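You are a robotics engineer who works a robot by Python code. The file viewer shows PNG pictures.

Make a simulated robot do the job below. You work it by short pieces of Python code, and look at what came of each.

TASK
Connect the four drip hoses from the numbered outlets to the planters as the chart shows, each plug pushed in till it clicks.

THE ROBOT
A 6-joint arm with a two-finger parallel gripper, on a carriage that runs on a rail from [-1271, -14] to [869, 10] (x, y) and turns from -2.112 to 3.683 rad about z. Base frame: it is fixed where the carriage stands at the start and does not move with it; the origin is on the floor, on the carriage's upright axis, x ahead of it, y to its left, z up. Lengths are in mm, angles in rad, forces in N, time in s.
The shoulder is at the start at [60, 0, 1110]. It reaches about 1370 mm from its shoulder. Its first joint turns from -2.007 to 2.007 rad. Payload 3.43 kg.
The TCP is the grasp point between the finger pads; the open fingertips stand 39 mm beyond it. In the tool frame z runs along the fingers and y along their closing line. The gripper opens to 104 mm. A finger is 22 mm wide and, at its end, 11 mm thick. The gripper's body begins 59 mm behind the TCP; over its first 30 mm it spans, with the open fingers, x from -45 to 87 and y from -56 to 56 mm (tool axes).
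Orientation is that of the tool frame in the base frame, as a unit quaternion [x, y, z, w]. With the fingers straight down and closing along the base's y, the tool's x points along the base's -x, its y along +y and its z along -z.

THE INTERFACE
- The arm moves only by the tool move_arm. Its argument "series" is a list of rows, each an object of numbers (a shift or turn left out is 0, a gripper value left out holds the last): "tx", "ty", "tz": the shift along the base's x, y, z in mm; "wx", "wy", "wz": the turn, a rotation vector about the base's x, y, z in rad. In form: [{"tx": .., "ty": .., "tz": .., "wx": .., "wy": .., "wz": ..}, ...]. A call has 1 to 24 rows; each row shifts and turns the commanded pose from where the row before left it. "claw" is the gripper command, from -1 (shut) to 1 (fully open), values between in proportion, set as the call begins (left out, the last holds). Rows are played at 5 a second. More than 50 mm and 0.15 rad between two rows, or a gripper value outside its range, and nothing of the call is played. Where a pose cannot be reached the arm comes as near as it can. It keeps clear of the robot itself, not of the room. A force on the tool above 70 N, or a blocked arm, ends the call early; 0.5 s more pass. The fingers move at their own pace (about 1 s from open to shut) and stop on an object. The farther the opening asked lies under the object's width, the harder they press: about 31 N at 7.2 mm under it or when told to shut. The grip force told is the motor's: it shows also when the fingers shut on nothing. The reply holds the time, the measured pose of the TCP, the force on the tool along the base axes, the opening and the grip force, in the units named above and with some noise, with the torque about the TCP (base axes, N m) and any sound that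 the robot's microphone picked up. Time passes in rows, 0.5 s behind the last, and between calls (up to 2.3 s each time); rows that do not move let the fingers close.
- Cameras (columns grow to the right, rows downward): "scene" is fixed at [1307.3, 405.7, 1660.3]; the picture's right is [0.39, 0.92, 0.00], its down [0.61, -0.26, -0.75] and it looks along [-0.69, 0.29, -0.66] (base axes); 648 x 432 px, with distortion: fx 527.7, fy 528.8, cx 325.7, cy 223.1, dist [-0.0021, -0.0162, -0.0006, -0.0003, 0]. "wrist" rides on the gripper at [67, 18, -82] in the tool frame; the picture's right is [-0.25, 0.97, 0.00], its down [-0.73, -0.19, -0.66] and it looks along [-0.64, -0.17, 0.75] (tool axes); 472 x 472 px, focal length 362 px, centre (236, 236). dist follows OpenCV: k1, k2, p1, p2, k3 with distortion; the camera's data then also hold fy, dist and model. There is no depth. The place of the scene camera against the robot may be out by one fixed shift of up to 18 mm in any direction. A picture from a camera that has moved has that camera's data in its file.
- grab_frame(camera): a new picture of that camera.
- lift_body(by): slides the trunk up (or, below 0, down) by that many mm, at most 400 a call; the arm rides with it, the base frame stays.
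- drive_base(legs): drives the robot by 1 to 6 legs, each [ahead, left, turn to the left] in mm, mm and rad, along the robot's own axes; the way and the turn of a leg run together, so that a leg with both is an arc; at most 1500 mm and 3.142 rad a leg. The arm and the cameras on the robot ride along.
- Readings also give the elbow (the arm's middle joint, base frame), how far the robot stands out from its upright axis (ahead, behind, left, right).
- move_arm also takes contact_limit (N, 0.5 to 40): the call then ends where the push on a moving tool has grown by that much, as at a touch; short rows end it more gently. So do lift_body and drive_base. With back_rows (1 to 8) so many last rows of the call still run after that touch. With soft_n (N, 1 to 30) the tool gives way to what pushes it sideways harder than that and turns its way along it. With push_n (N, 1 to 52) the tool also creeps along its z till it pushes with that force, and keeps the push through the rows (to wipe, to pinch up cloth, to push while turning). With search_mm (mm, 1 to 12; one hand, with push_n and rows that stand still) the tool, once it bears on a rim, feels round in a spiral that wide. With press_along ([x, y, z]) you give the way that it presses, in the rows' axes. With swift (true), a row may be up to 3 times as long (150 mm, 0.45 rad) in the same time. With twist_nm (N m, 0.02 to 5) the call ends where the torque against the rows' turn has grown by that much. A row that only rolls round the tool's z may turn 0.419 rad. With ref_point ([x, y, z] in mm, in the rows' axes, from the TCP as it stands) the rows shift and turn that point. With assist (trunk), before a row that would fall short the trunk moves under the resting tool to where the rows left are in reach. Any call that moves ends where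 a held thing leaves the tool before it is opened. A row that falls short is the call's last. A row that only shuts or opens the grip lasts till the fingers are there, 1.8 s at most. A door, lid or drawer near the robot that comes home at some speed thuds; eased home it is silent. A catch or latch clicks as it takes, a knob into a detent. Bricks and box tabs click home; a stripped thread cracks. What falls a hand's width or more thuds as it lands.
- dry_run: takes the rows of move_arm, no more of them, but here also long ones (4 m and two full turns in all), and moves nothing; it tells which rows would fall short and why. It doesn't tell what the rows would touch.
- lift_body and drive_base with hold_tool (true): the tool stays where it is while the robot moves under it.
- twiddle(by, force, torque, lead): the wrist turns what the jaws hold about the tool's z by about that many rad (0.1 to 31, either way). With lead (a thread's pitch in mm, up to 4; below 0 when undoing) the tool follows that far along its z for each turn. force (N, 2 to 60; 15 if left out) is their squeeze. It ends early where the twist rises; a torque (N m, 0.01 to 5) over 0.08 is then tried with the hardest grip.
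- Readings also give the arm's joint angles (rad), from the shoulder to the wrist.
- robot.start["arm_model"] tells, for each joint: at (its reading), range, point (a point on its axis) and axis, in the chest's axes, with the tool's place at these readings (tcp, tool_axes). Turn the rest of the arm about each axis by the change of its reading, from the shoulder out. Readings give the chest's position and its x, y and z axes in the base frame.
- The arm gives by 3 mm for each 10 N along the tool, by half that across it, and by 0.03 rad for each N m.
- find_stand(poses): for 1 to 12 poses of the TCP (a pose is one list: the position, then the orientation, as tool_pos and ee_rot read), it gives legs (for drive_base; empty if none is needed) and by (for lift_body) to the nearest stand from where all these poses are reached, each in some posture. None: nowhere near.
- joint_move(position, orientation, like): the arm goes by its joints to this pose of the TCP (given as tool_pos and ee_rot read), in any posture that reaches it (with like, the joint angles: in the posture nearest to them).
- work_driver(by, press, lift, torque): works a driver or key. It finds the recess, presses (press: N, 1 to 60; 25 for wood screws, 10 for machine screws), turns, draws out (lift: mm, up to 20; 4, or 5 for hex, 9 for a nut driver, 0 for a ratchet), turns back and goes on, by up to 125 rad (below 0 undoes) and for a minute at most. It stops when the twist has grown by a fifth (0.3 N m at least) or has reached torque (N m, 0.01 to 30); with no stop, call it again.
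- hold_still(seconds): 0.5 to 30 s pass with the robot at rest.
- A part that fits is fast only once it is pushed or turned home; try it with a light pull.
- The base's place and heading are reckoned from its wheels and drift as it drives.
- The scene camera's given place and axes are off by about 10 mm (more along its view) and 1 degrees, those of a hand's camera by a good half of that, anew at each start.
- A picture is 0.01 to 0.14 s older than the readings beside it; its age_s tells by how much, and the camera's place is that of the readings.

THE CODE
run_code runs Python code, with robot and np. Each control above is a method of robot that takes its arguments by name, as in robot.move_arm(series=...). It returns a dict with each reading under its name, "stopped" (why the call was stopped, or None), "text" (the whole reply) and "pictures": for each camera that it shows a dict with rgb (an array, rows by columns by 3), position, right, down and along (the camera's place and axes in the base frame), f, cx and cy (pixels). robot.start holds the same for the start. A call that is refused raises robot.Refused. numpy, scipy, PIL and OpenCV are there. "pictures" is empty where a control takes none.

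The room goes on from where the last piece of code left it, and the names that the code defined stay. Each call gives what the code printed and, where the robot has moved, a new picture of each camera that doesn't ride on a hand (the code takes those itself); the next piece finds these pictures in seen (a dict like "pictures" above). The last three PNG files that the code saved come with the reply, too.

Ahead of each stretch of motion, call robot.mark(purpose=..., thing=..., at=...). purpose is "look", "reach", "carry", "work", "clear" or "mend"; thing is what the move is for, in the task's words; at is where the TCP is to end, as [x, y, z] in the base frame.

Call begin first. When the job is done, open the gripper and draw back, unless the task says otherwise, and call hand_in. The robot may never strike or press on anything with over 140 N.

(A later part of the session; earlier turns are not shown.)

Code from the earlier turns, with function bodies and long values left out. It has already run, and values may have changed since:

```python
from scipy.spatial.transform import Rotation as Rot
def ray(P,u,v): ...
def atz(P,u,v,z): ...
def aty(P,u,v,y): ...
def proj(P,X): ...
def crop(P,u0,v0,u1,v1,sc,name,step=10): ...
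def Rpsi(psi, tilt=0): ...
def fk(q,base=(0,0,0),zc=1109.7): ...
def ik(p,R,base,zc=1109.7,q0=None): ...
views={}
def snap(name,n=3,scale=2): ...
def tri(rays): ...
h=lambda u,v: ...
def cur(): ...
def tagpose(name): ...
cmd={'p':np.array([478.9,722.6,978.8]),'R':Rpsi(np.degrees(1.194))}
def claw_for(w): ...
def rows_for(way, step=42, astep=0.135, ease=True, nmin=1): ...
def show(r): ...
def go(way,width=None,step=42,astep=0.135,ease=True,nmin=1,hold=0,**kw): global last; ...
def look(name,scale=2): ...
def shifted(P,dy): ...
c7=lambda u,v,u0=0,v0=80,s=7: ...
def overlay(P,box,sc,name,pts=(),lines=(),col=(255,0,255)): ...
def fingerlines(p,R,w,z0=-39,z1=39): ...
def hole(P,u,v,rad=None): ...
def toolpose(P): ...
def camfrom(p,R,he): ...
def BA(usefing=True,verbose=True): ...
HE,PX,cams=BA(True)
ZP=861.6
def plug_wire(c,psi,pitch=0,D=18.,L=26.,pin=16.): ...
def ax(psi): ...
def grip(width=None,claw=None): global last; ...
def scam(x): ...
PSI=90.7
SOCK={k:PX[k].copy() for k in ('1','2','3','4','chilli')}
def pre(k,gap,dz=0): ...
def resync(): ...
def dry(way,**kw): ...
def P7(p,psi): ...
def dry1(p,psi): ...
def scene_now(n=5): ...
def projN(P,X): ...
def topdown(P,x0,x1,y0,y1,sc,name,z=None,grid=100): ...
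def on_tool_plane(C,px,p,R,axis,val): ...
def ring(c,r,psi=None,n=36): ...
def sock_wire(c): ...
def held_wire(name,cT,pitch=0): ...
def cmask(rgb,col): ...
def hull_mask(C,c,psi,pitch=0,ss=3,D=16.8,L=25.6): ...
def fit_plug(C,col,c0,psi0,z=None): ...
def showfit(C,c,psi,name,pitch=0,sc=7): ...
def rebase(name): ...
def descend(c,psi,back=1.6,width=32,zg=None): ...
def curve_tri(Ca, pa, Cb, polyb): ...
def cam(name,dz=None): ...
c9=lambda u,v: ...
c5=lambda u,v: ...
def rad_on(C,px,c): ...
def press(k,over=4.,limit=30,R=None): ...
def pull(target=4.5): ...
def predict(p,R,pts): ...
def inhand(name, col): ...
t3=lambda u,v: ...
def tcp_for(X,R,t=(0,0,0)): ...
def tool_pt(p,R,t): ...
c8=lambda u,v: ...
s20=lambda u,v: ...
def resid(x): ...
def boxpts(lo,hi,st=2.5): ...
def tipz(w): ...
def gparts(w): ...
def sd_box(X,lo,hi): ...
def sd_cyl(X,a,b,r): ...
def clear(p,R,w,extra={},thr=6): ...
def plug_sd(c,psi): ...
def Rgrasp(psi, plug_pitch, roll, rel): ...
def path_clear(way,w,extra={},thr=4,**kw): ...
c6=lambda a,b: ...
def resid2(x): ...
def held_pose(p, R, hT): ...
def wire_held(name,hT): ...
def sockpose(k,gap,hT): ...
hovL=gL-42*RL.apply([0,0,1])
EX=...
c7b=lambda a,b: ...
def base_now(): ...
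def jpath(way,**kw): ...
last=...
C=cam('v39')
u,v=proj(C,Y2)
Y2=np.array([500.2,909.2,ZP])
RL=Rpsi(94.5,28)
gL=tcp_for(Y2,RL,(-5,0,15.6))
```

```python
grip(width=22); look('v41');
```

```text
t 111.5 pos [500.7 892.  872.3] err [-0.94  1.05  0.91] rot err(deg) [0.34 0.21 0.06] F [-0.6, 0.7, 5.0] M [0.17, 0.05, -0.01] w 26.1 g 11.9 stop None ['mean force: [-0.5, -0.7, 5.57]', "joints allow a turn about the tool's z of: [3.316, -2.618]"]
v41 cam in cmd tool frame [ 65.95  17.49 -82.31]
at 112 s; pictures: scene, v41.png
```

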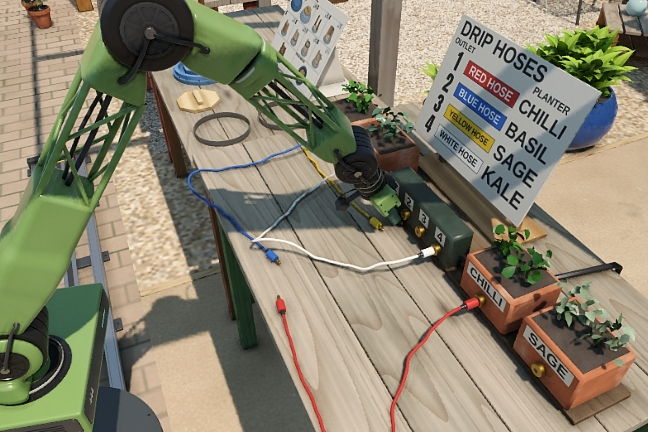

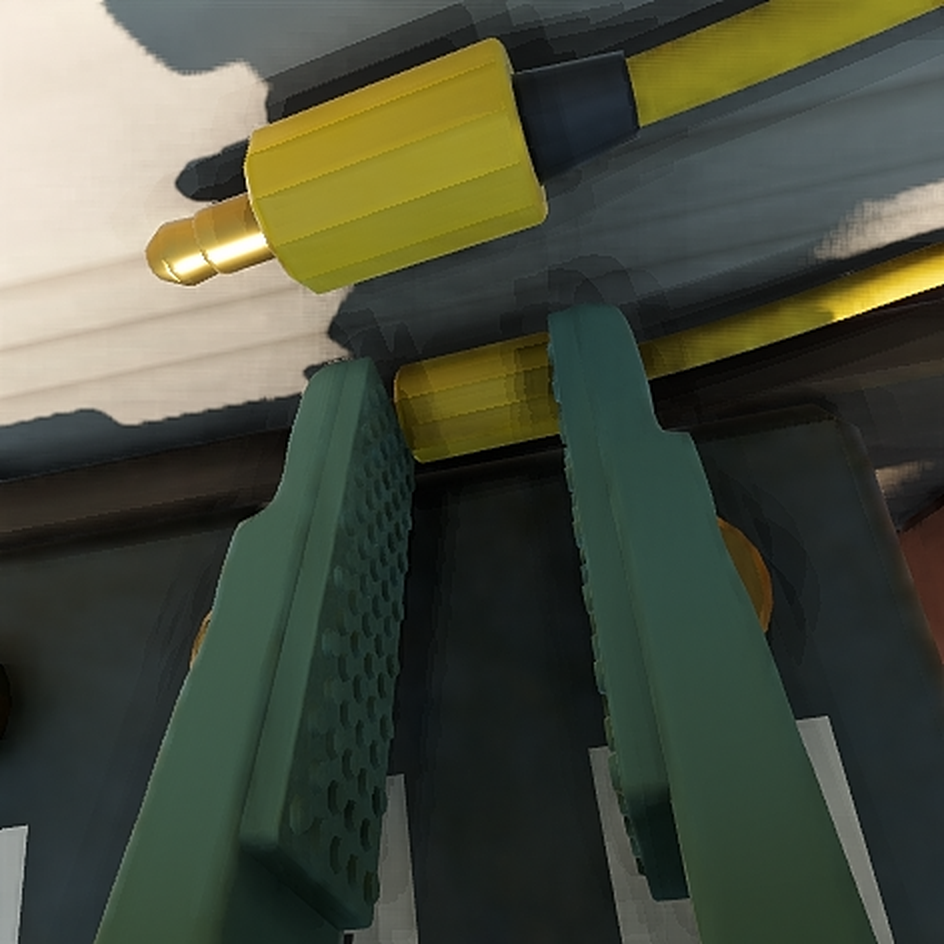

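```python
rebase('v41'); cmd['p'][2]-=1.3   # the tool stands 1.3 mm above its aim under the 5 N press
tY=(-5,0,15.8)
def Lpose(c,head,tilt=28):
    R=Rpsi(head+90,tilt); return tcp_for(c,R,tY),R
way=[Lpose((500,900,ZP+1.6),4),Lpose((503,862,ZP+1.6),1),Lpose((512,826,ZP+1.6),-3)]
robot.mark(purpose='mend',thing='yellow hose plug, draw it off the board',at=list(map(float,way[-1][0])))
print(cmd['p'],way[0][0],dry(way,step=16))
go(way,step=16); look('v42'); Sn=scene_now(); topdown(Sn,50,750,650,980,2,'a.png',grid=50)
```

```text
rebase [-0.52  1.05  1.15]
[501.11 892.   871.24] [501.28 881.64 873.16] every row is in reach
t 113.4 pos [511.1 807.6 872. ] err [ 0.06 -0.02 -1.16] rot err(deg) [ 0.33  0.09 -0.07] F [-0.7, 0.0, -0.1] M [0.0, -0.02, -0.03] w 26.1 g 12.1 stop None ["joints allow a turn about the tool's z of: [2.967, -2.967]"]
v42 cam in cmd tool frame [ 66.97  16.07 -81.14]
at 114 s; pictures: scene, v42.png, a.png
```

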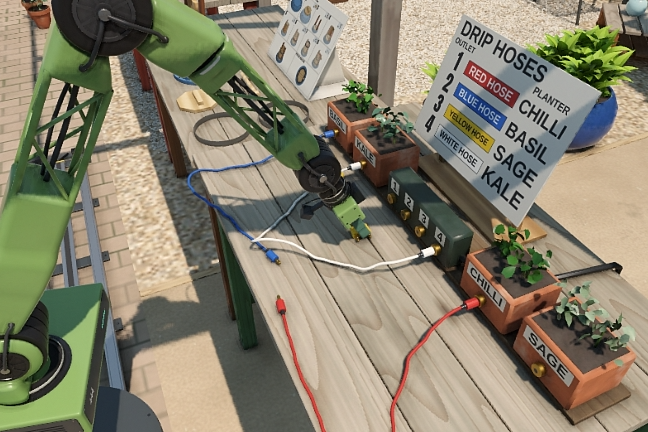

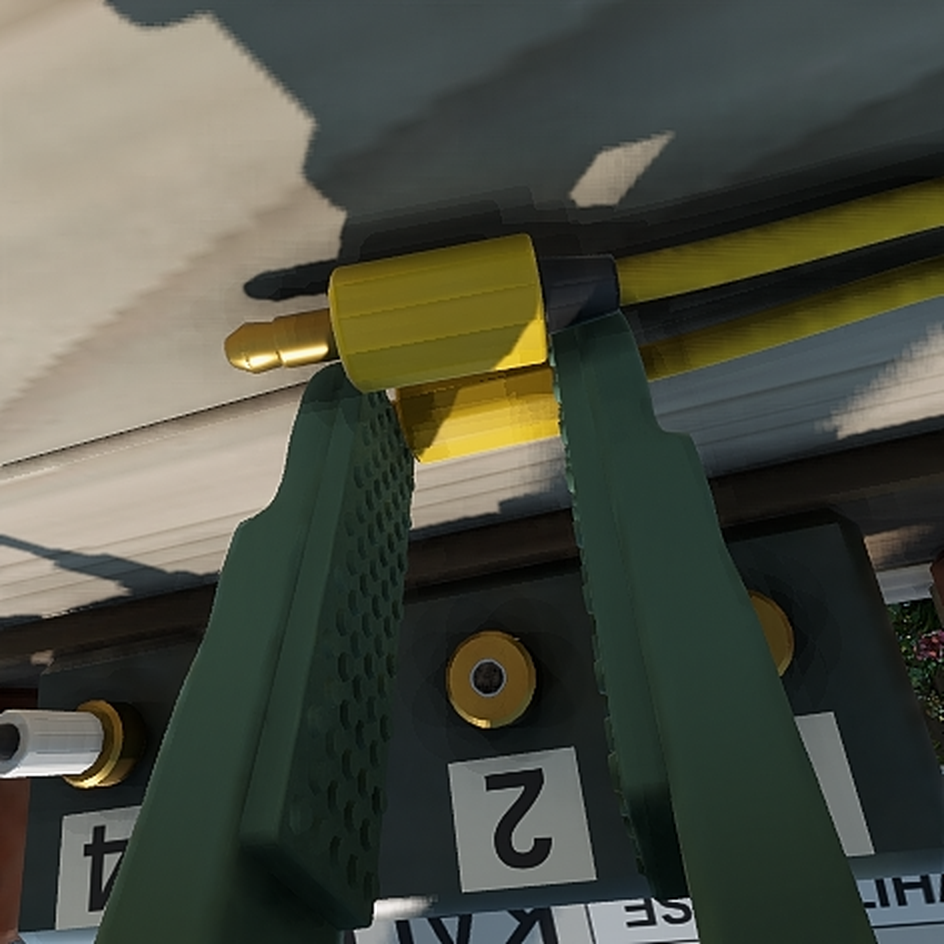

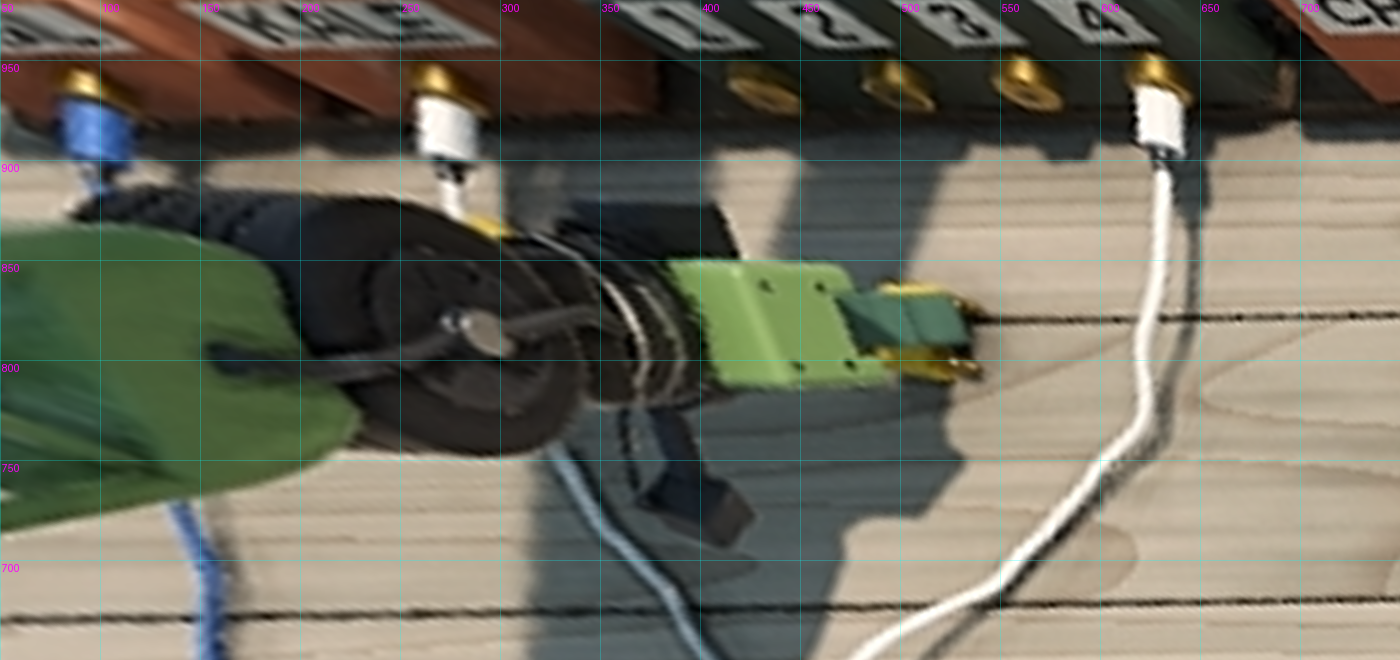

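```python
rebase('v42')
way=[Lpose((530,842,ZP+1.3),14,25),Lpose((562,850,ZP+.6),35,21)]
robot.mark(purpose='mend',thing='yellow hose plug, lay it in the open',at=list(map(float,way[-1][0])))
print(path_clear(way,26,{'w2':EX['w2']},thr=1.5,step=20),dry(way,step=20))
go(way,step=20); look('v43')
grip(width=33); look('v44'); Sn=scene_now(); topdown(Sn,50,750,650,980,2,'a.png',grid=50)
```

```text
rebase [ 0.67  0.29 -0.71]
[] every row is in reach
t 115.2 pos [570.8 837.1 874.7] err [-0.   -0.33  0.47] rot err(deg) [0.06 0.15 0.01] F [-1.1, 1.2, 2.4] M [0.07, 0.06, -0.03] w 26.1 g 12.1 stop None ["joints allow a turn about the tool's z of: [4.189, -1.745]"]
v43 cam in cmd tool frame [ 67.37  17.89 -82.6 ]
t 115.8 pos [571.  837.  874.3] err [ 0.2  -0.43  0.07] rot err(deg) [ 0.42  0.11 -0.09] F [2.7, 1.4, 4.2] M [0.12, -0.1, -0.03] w 33.4 g 0.0 stop None ['mean force: [1.0, 0.28, 4.31]', "joints allow a turn about the tool's z of: [4.189, -1.745]"]
v44 cam in cmd tool frame [ 67.43  17.01 -83.8 ]
at 116 s; pictures: scene, v43.png, v44.png, a.png
```

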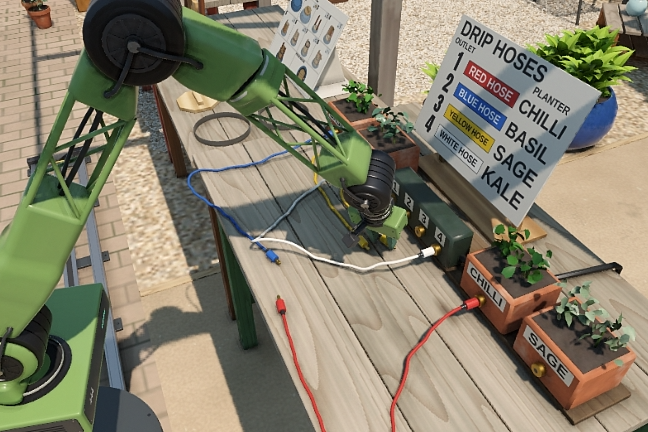

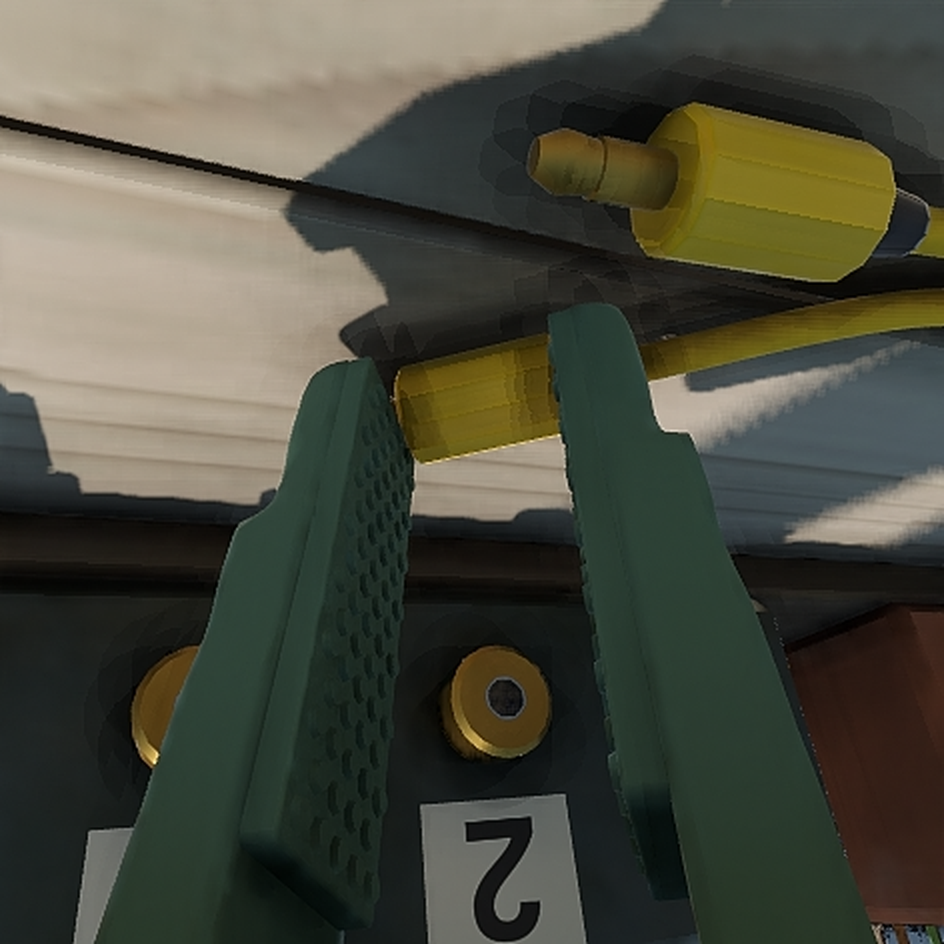

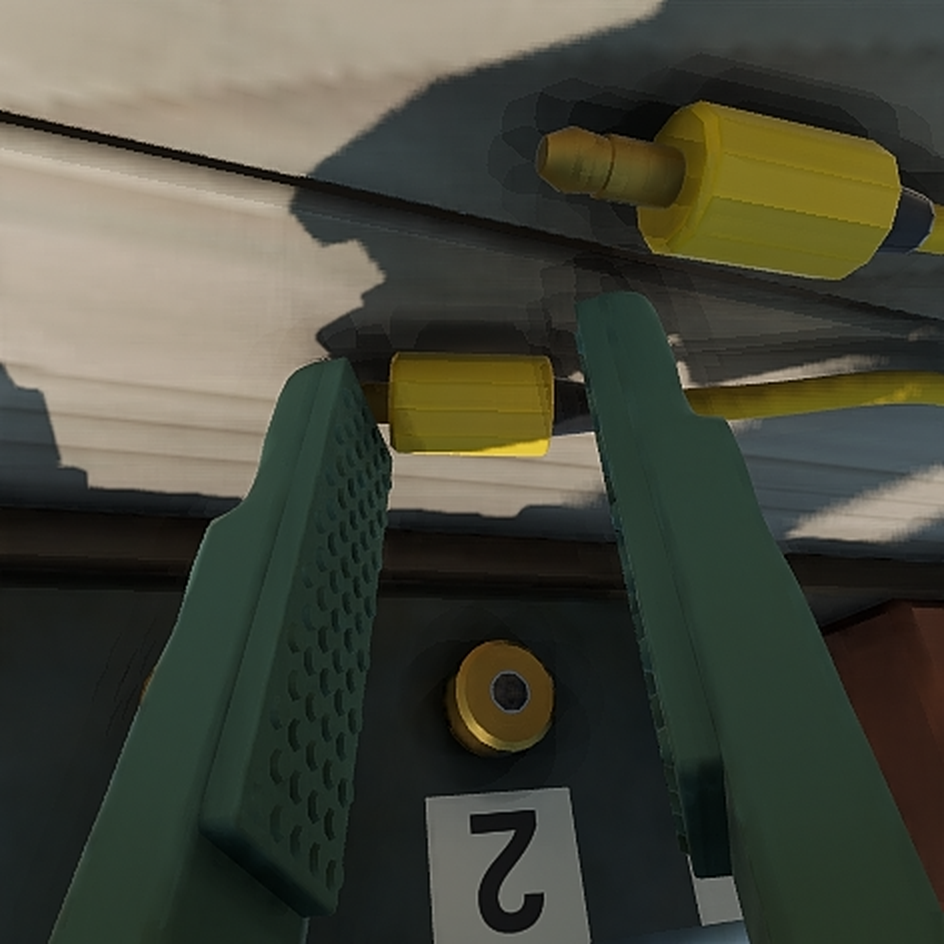

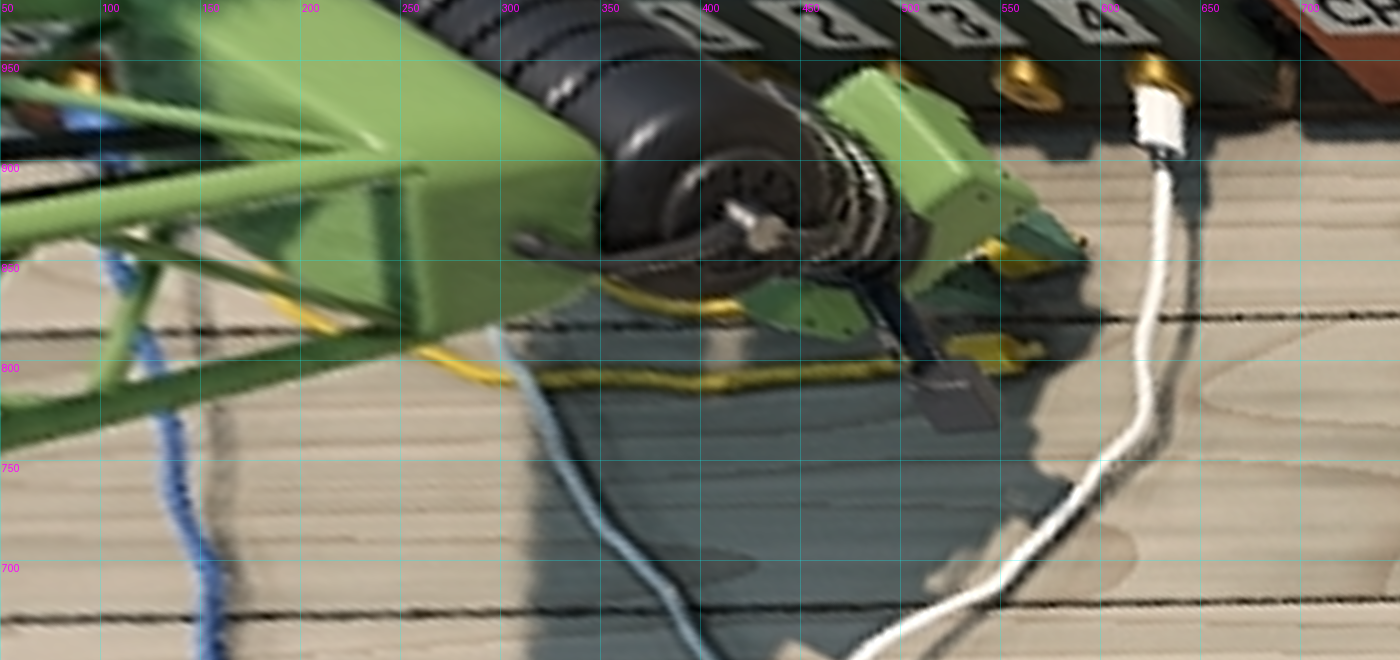

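```python
p0=cmd['p'].copy(); R0=cmd['R']
way=[(p0-28*R0.apply([0,0,1]),R0),((565,835,925),Rpsi(70,10)),((558,849,920),Rpsi(14))]
robot.mark(purpose='reach',thing='yellow hose plug',at=[558,851,866.5])
pc=path_clear(way,33,{'w2':EX['w2']},thr=2.5); t=dry(way); print(pc,t)
if 'every row' in t and not pc:
    go(way); look('v45'); C=cam('v45'); y2=fit_plug(C,'yellow',(560,852),14); print(y2); showfit(C,y2[0],y2[1],'a.png')
```

```text
[] every row is in reach
t 120.3 pos [557.  848.3 921. ] err [-1.  -0.7  1. ] rot err(deg) [ 0.24 -0.09  0.01] F [-0.1, 0.6, 0.2] M [0.03, -0.03, 0.0] w 33.4 g 0.1 stop None ["joints allow a turn about the tool's z of: [1.745, -4.189]"]
v45 cam in cmd tool frame [ 67.44  16.81 -82.  ]
(array([569.59, 841.02, 861.6 ]), np.float64(5.439220552379806), np.float64(0.16283407352946794))
at 120 s; pictures: scene, v45.png, a.png
```

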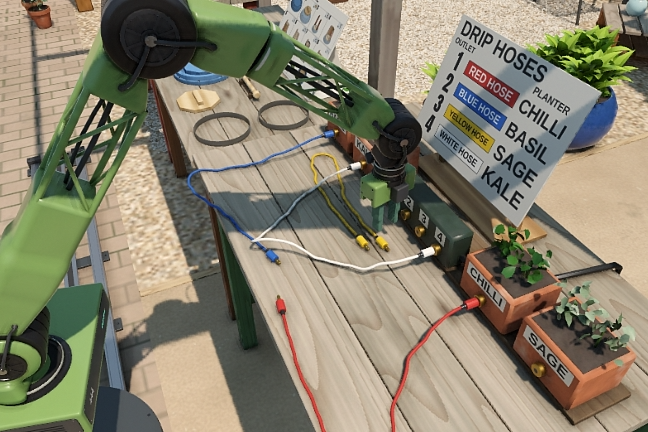

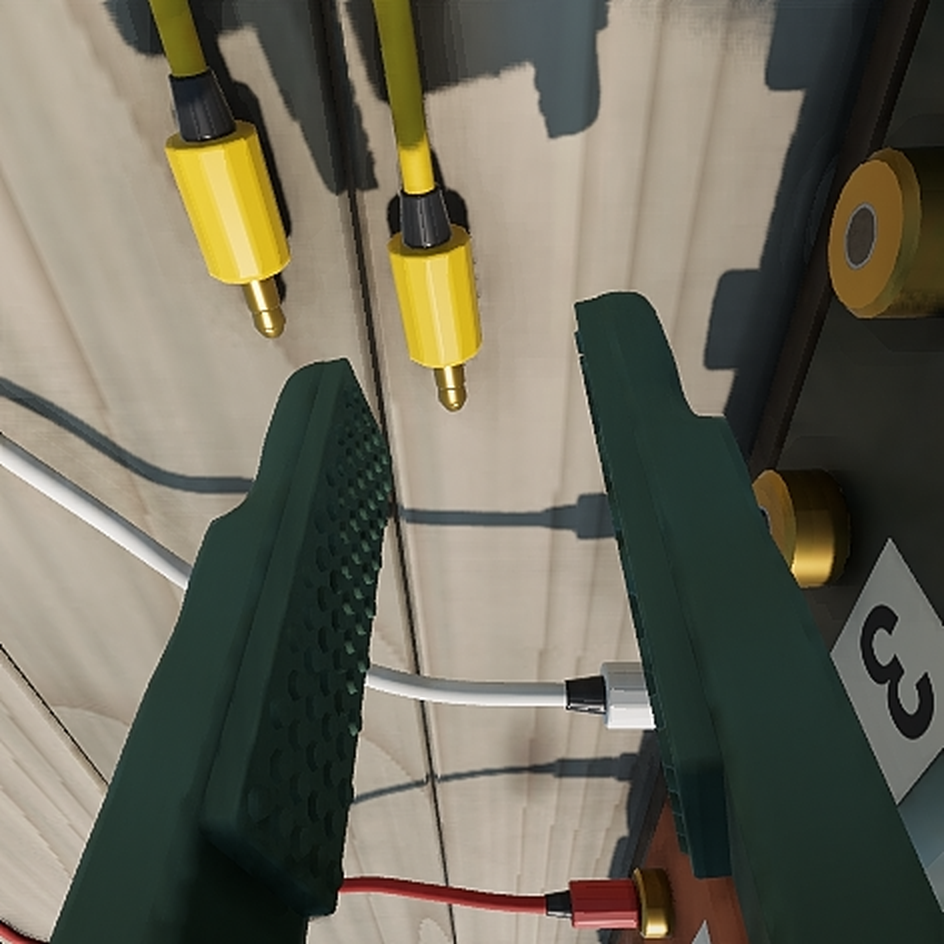

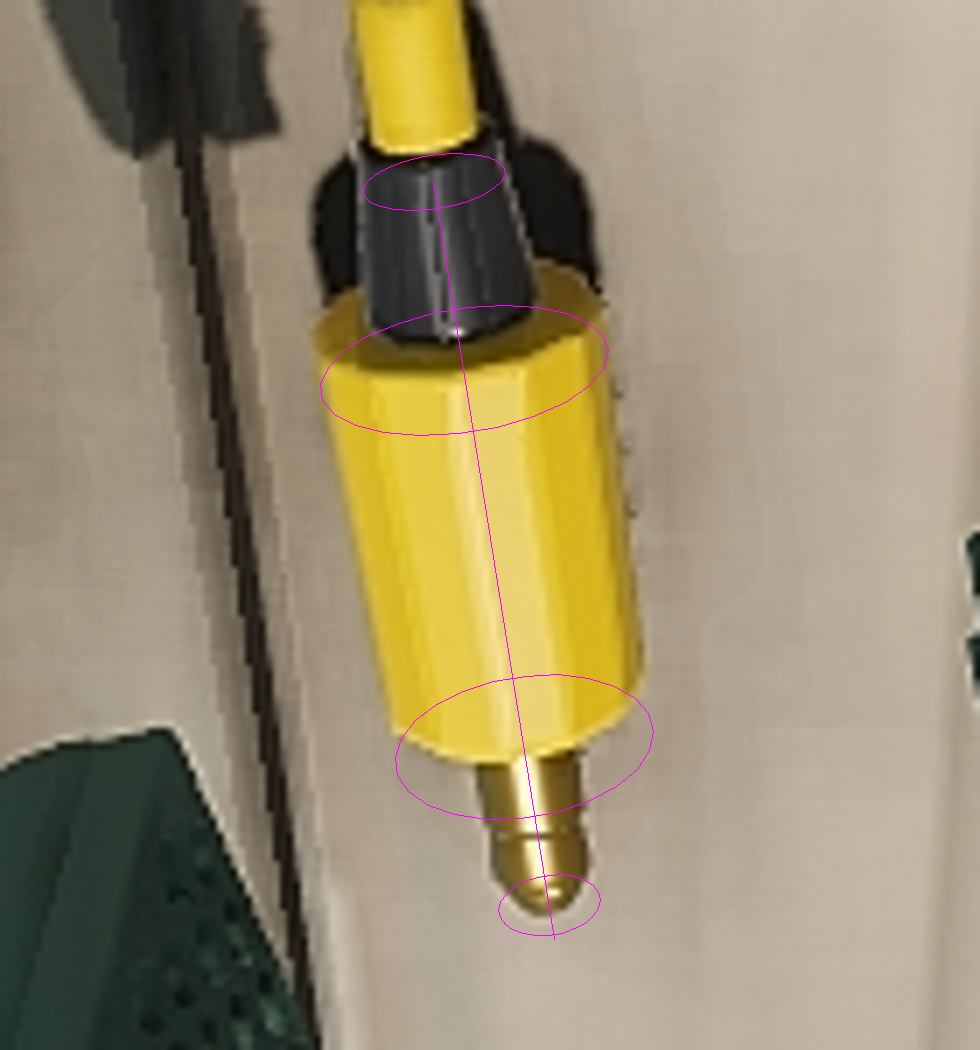

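```python
u,v=proj(C,y2[0]); o=(int(max(0,u-70)),int(max(0,v-80))); cc=lambda a,b:(o[0]+a/7-.5,o[1]+b/7-.5)
A=atz(C,*cc(458,320),ZP); B=atz(C,*cc(519,697),ZP); c=(A+B)/2; print(c,np.linalg.norm(A-B),np.degrees(np.arctan2(*(B-A)[[1,0]])))
print('y1',(atz(C,*h(211,140),ZP)+atz(C,*h(251,262),ZP))/2)
rebase('v45'); ZG=866.0
robot.mark(purpose='reach',thing='yellow hose plug',at=[float(c[0])-1.3,float(c[1]),ZG])
descend(c,5.5,back=1.4,width=29)
assert abs(last['contact_force'][2])<8
grip(claw=-1); look('v46')
assert 15.5<last['width']<18.5
def fit_inhand(name,col,zT):
    M=cmask(views[name]['rgb'],col); v=np.where((M[:,228:234].mean(1)>.6)[200:290])[0].max()+200
    Ct=camfrom(np.zeros(3),Rot.identity(),HE)
    def low(x):
        t=np.linspace(0,2*np.pi,200); X=np.c_[np.full(200,x-12.5),8.3*np.cos(t),zT+8.3*np.sin(t)]; uu,vv=projN(Ct,X); k=(abs(uu-230.5)<2); return vv[k].max()
    xs=np.linspace(-8,5,53); return xs[np.argmin([abs(low(x)-v-.5) for x in xs])]
zT=toolpose(views['v46'])[0][2]-ZP; print('zT',zT,'x check blue',fit_inhand('v12','blue',3.8),'x',fit_inhand('v46','yellow',zT))
hT=(fit_inhand('v46','yellow',zT),zT,0)
overlay(cam('v46'),(185,140,290,290),7,'a.png',lines=wire_held('v46',hT))
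```

```text
[566.34 840.85 861.6 ] 25.350408929320018 5.585565014987315
y1 [545.42 801.73 861.6 ]
rebase [-0.55 -0.56  0.56]
t 121.8 pos [564.2 840.2 866.2] err [-0.74 -0.52  0.2 ] rot err(deg) [ 0.35 -0.21 -0.11] F [-0.6, -0.5, 1.1] M [-0.06, 0.02, -0.01] w 28.9 g 0.1 stop None ["joints allow a turn about the tool's z of: [1.571, -4.363]"]
t 122.6 pos [565.7 840.8 865.3] err [ 0.76  0.08 -0.7 ] rot err(deg) [ 0.35 -0.21 -0.11] F [-0.3, -0.5, 0.2] M [0.01, -0.01, 0.0] w 17.0 g 31.2 stop None ['mean force: [0.03, -0.49, 0.76]', "joints allow a turn about the tool's z of: [1.571, -4.363]"]
v46 cam in cmd tool frame [ 67.08  17.39 -81.7 ]
zT 3.9807089578533805 x check blue -2.0 x -0.5
at 123 s; pictures: scene, v46.png, a.png
```

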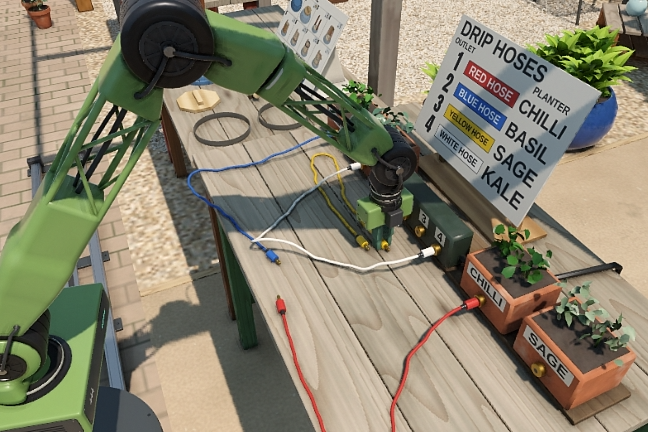

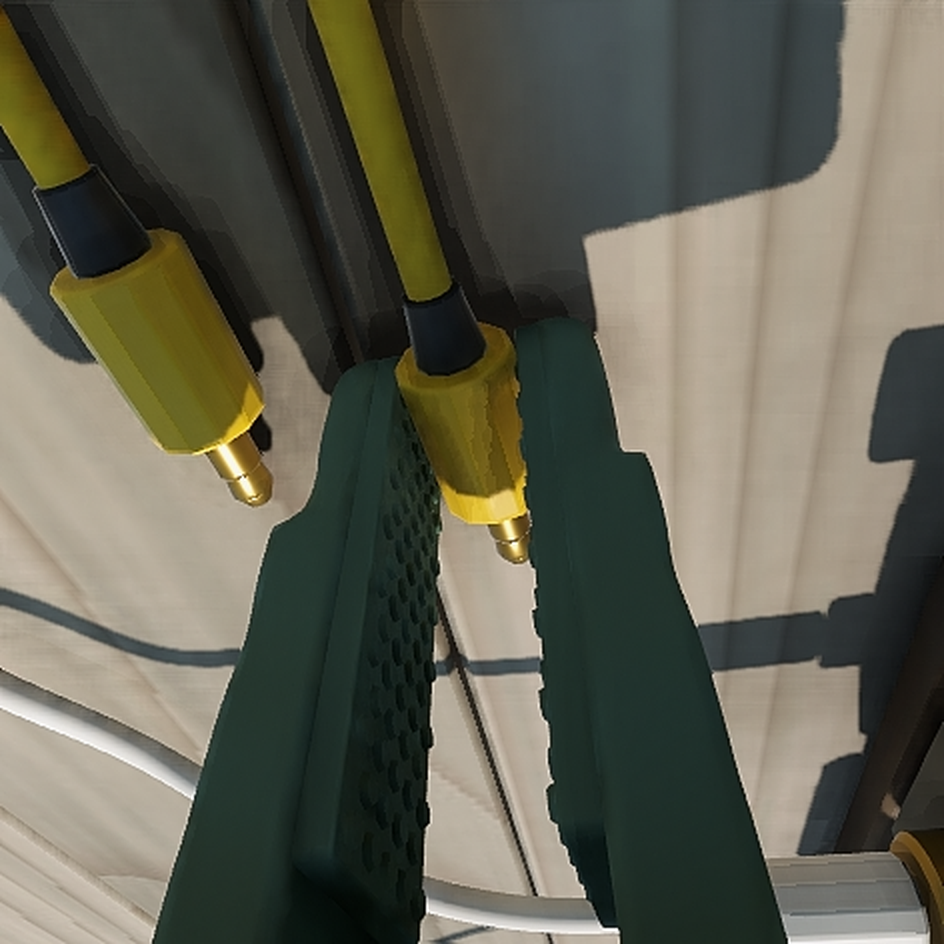

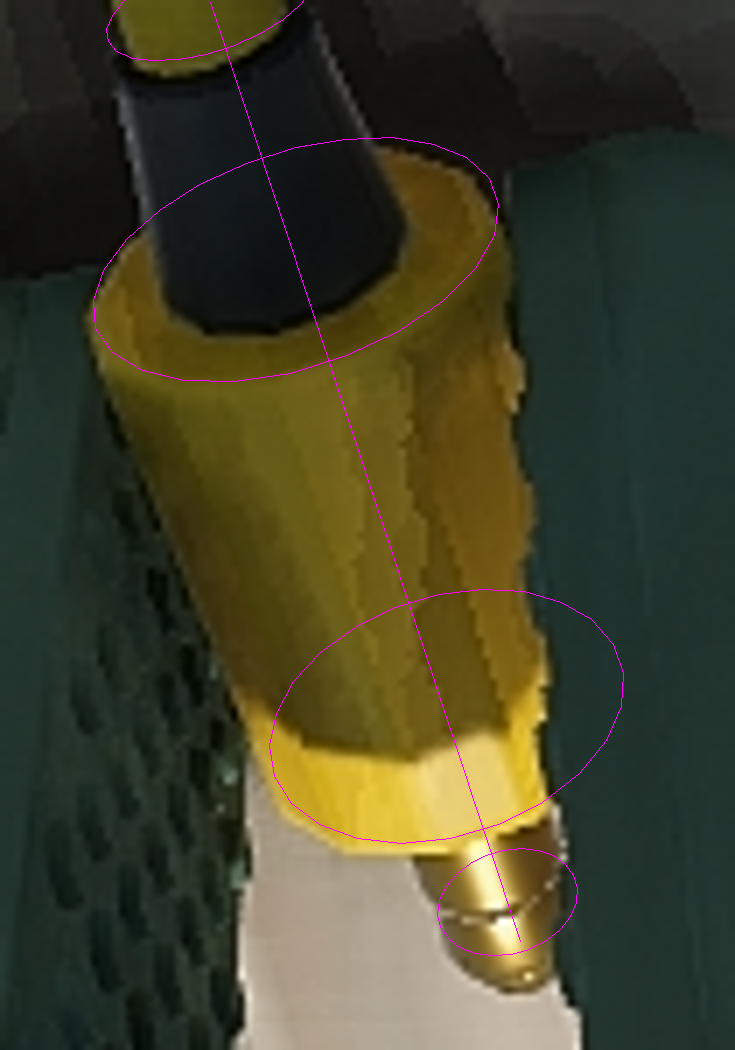

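```python
hT=(-1.3,4.1,0); SOCK['3']=np.array([599.2,906.9,897.9]); rebase('v46')
e,Re=sockpose('3',13,hT); p0=cmd['p'].copy()
robot.mark(purpose='carry',thing='yellow hose plug to outlet 3',at=list(map(float,e)))
way=[(p0+[3,2,30],Rpsi(14)),((590,853,908),Rpsi(58)),(e,Re)]
pc=path_clear(way,17,{'w2':EX['w2']},thr=4); t=dry(way); print(pc,t)
if 'every row' in t and all(set(c)<= {'fingerL-table','fingerR-table'} for i,c in pc):
    go(way,hold=1); look('v47'); Sn=scene_now(); topdown(Sn,50,750,650,980,2,'a.png',grid=50)
    C=cam('v47'); overlay(C,(185,140,320,350),5,'b.png',lines=wire_held('v47',hT)+sock_wire(SOCK['3']))
```

```text
rebase [ 0.46  0.14 -0.42]
[] every row is in reach
t 125.7 pos [598.7 864.3 902.4] err [-1.03  0.7   0.4 ] rot err(deg) [ 0.08  0.08 -0.38] F [0.4, 1.2, -1.0] M [-0.02, -0.01, -0.05] w 17.0 g 30.3 stop None ["joints allow a turn about the tool's z of: [3.142, -2.793]"]
v47 cam in cmd tool frame [ 66.48  18.58 -83.2 ]
at 126 s; pictures: scene, v47.png, a.png, b.png
```

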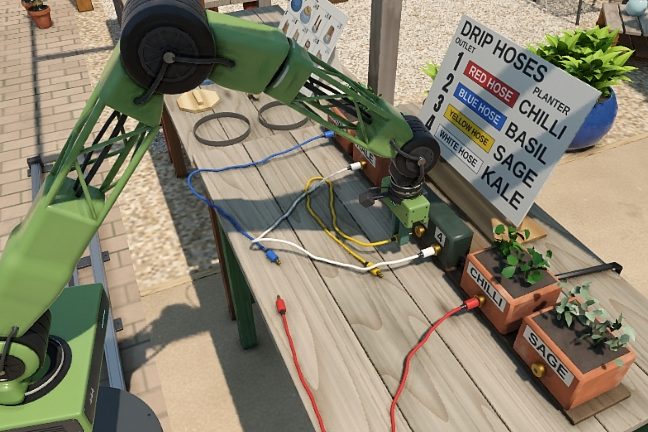

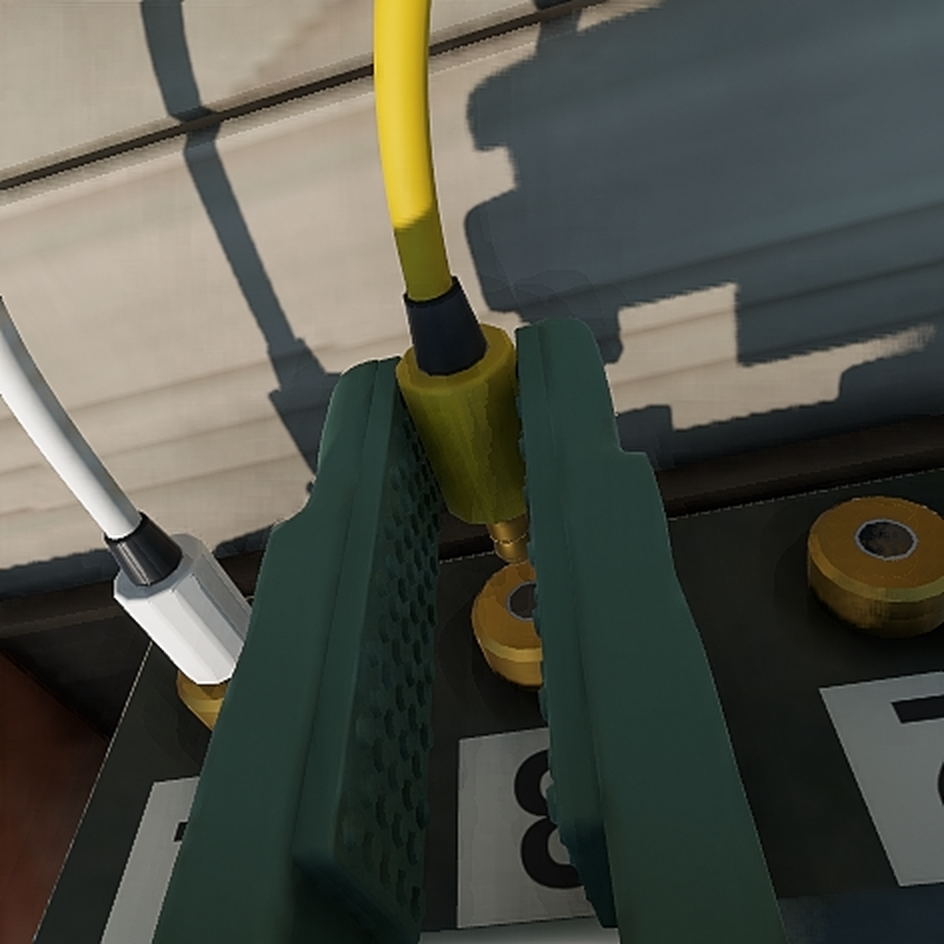

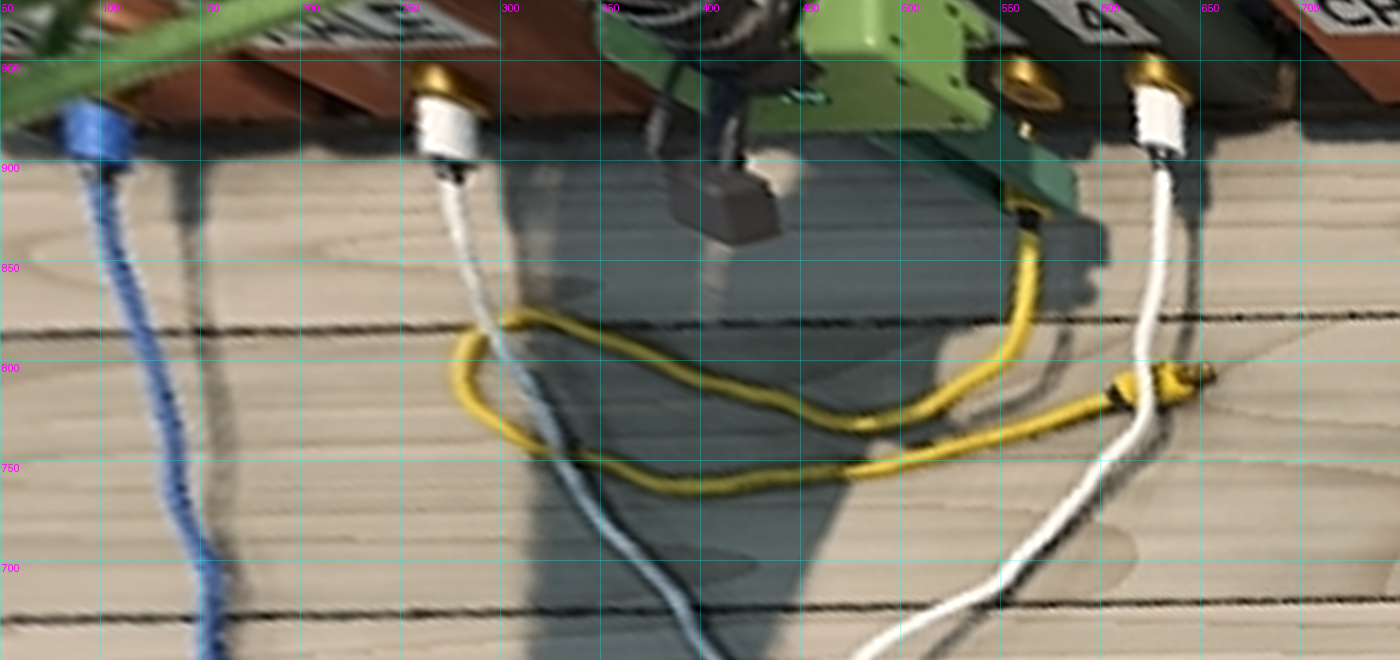

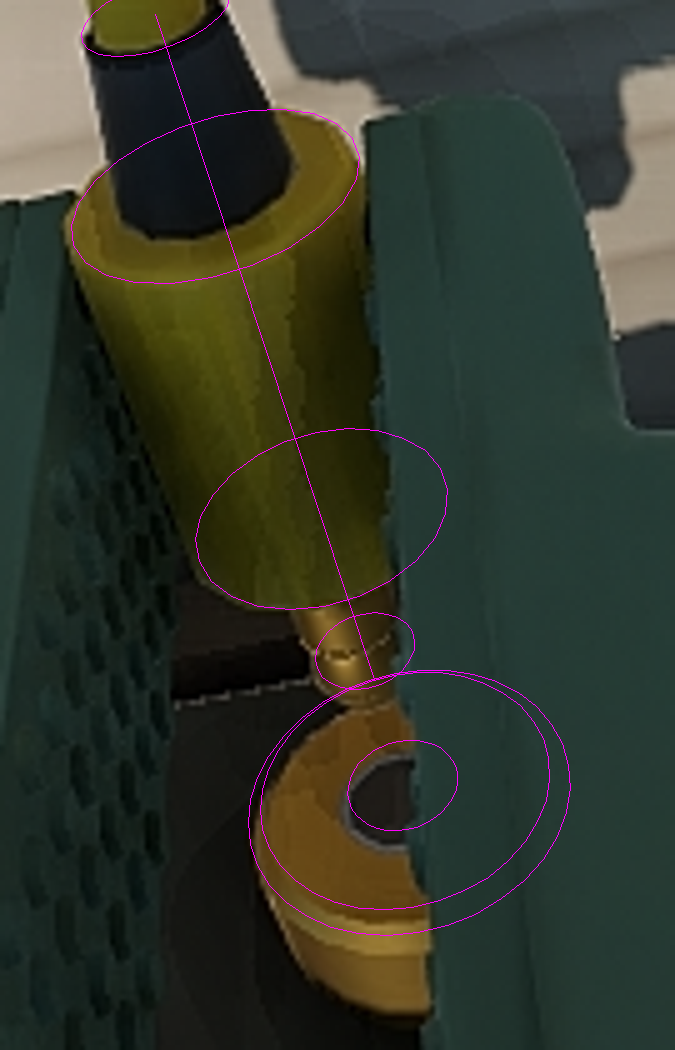

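```python
rebase('v47'); SOCK['3']=np.array([599.2,907.3,898.4])
def press2(k,hT,over=3.5):
    robot.mark(purpose='work',thing=THING,at=list(map(float,sockpose(k,-16,hT)[0])))
    r=go([sockpose(k,3,hT),sockpose(k,-16-over,hT)],step=3.6,ease=False,contact_limit=28,hold=2)
    return 'snap' in r['text'] and r['stopped'] is None
q=hole(views['v47'],*h(886,539)); print('outlet 2',aty(cam('v47'),*q,906.4))
THING='yellow hose plug into outlet 3'
ok=press2('3',hT); look('v48')
if ok:
    robot.mark(purpose='work',thing='yellow hose plug in outlet 3, light pull',at=list(map(float,sockpose('3',-14.5,hT)[0])))
    f=pull(4.5)
Sn=scene_now(); topdown(Sn,250,1050,520,980,1.8,'a.png',grid=50)
```

```text
rebase [-0.91  0.63  0.85]
hole fail 442.5 269.0
outlet 2 [537.41 906.4  899.49]
t 128.6 pos [599.4 893.4 902.2] err [ 0.07 -3.1  -0.3 ] rot err(deg) [-0.16 -0.    0.11] F [0.0, -8.9, -3.1] M [-0.17, -0.02, -0.05] w 17.0 g 31.3 stop None ['mean force: [-0.14, -8.74, -3.28]', "joints allow a turn about the tool's z of: [3.142, -2.793]", 'heard: snap']
v48 cam in cmd tool frame [ 69.21  16.18 -81.1 ]
t 129.5 pos [599.4 893.2 901.9] err [ 0.02  0.94 -0.6 ] rot err(deg) [0.32 0.16 0.11] F [0.0, 8.6, -3.9] M [0.06, 0.03, -0.07] w 17.0 g 31.3 stop None ['mean force: [0.14, 7.61, -3.49]', "joints allow a turn about the tool's z of: [3.142, -2.793]"]
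at 130 s; pictures: scene, v48.png, a.png
```

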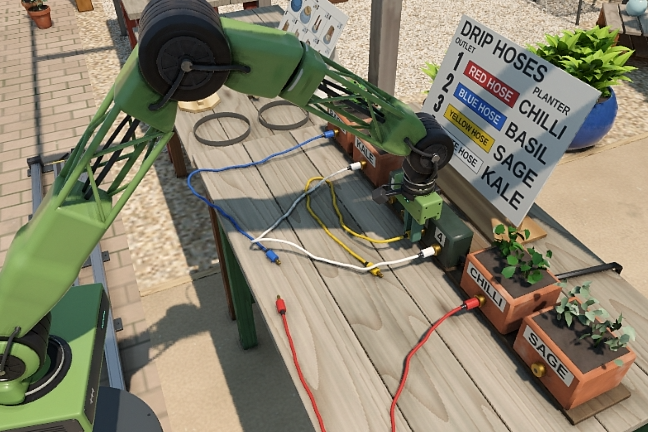

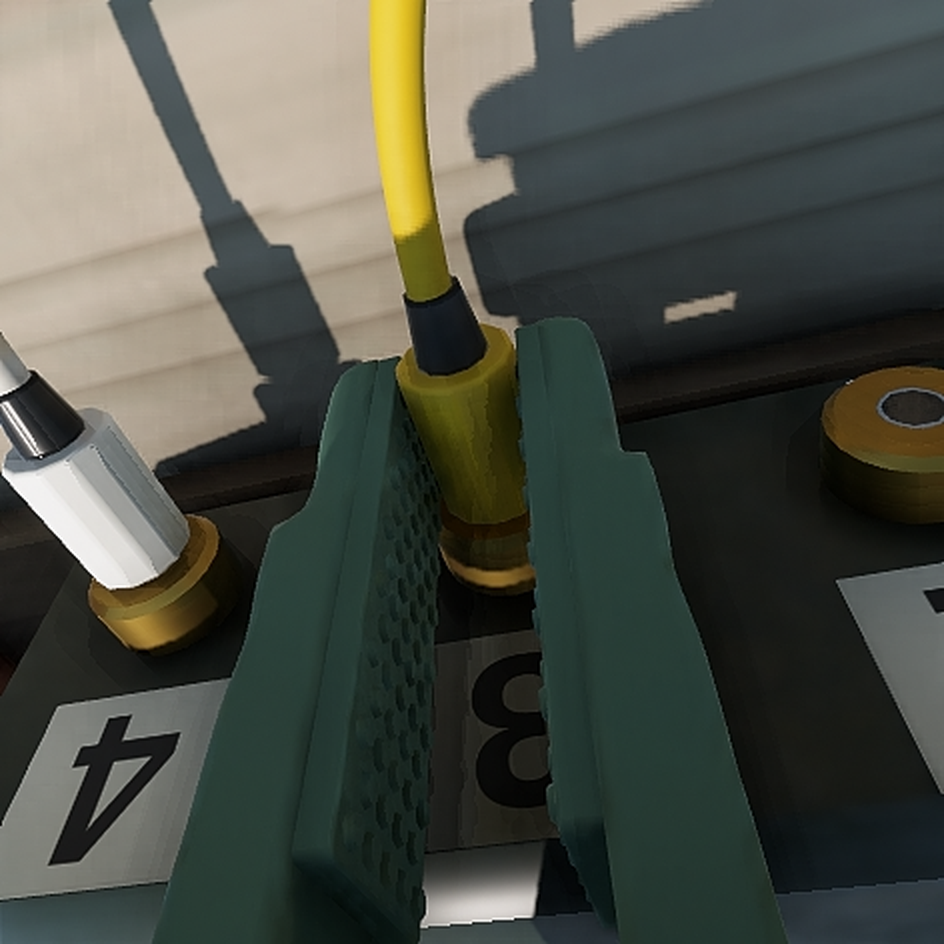

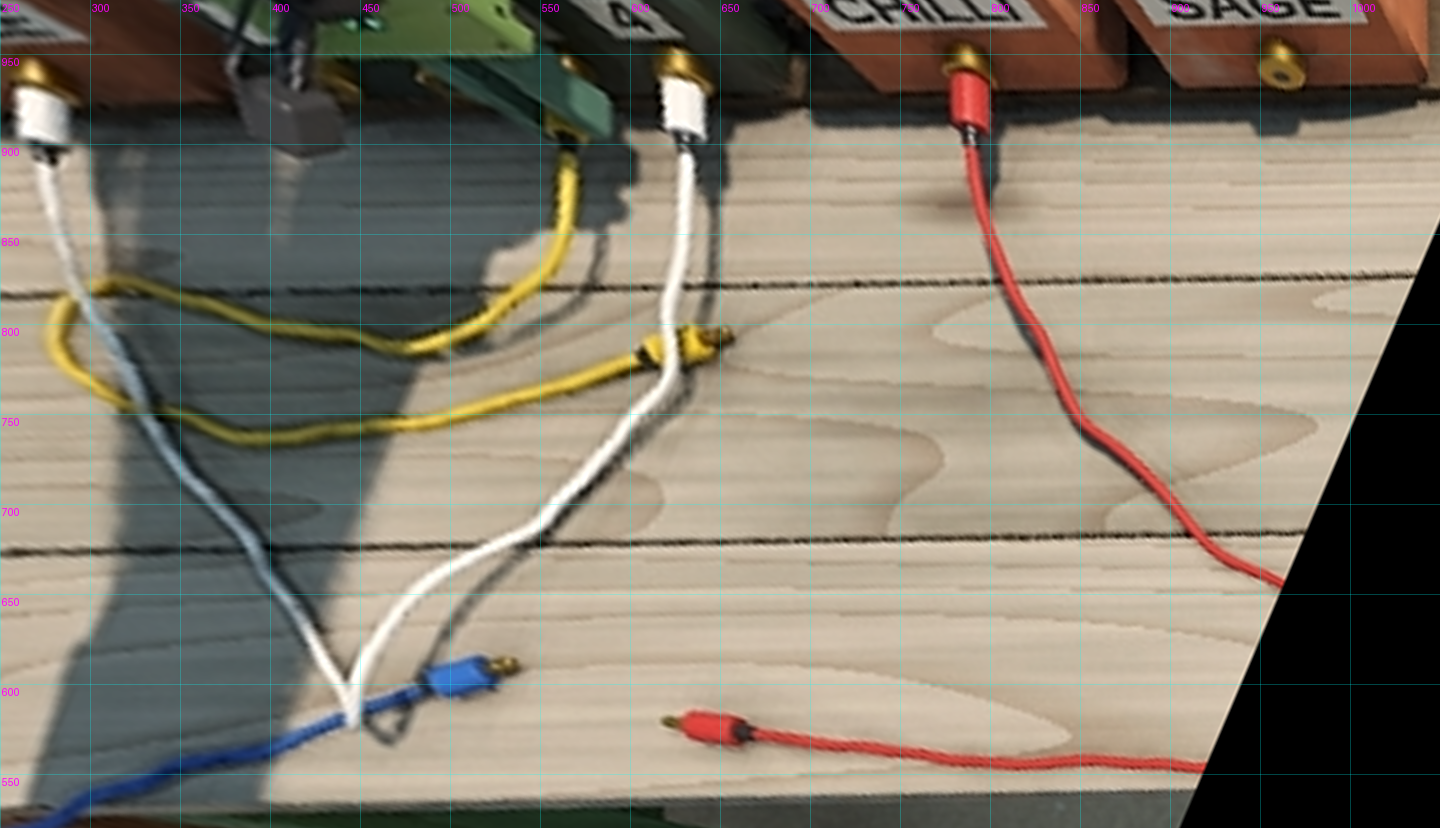

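```python
robot.mark(purpose='clear',thing='yellow hose plug in outlet 3',at=[599.4,888,937])
grip(width=32); p0=cmd['p'].copy()
robot.mark(purpose='reach',thing='blue hose plug',at=[515,612,965])
way=[(p0+[0,-4,34],Rpsi(PSI)),((570,790,970),Rpsi(65)),((515,612,965),Rpsi(18))]
t=dry(way); print(t)
if 'every row' in t:
    go(way); look('v49'); Sn=scene_now(); crop(Sn,180,150,400,330,6,'a.png')
```

```text
t 130.5 pos [599.4 893.3 902. ] err [ 0.02  1.04 -0.5 ] rot err(deg) [0.32 0.16 0.11] F [0.9, 0.5, 0.4] M [0.01, -0.02, -0.02] w 32.3 g 0.1 stop None ['mean force: [-0.09, 0.47, -0.25]', "joints allow a turn about the tool's z of: [3.142, -2.793]"]
every row is in reach
t 133.5 pos [515.8 611.3 965.4] err [ 0.8 -0.7  0.4] rot err(deg) [ 0.36 -0.06  0.06] F [-0.8, -0.1, 0.5] M [0.02, 0.01, 0.01] w 32.3 g 0.1 stop None ["joints allow a turn about the tool's z of: [1.745, -4.189]"]
v49 cam in cmd tool frame [ 66.91  15.43 -82.9 ]
at 134 s; pictures: scene, v49.png, a.png
```

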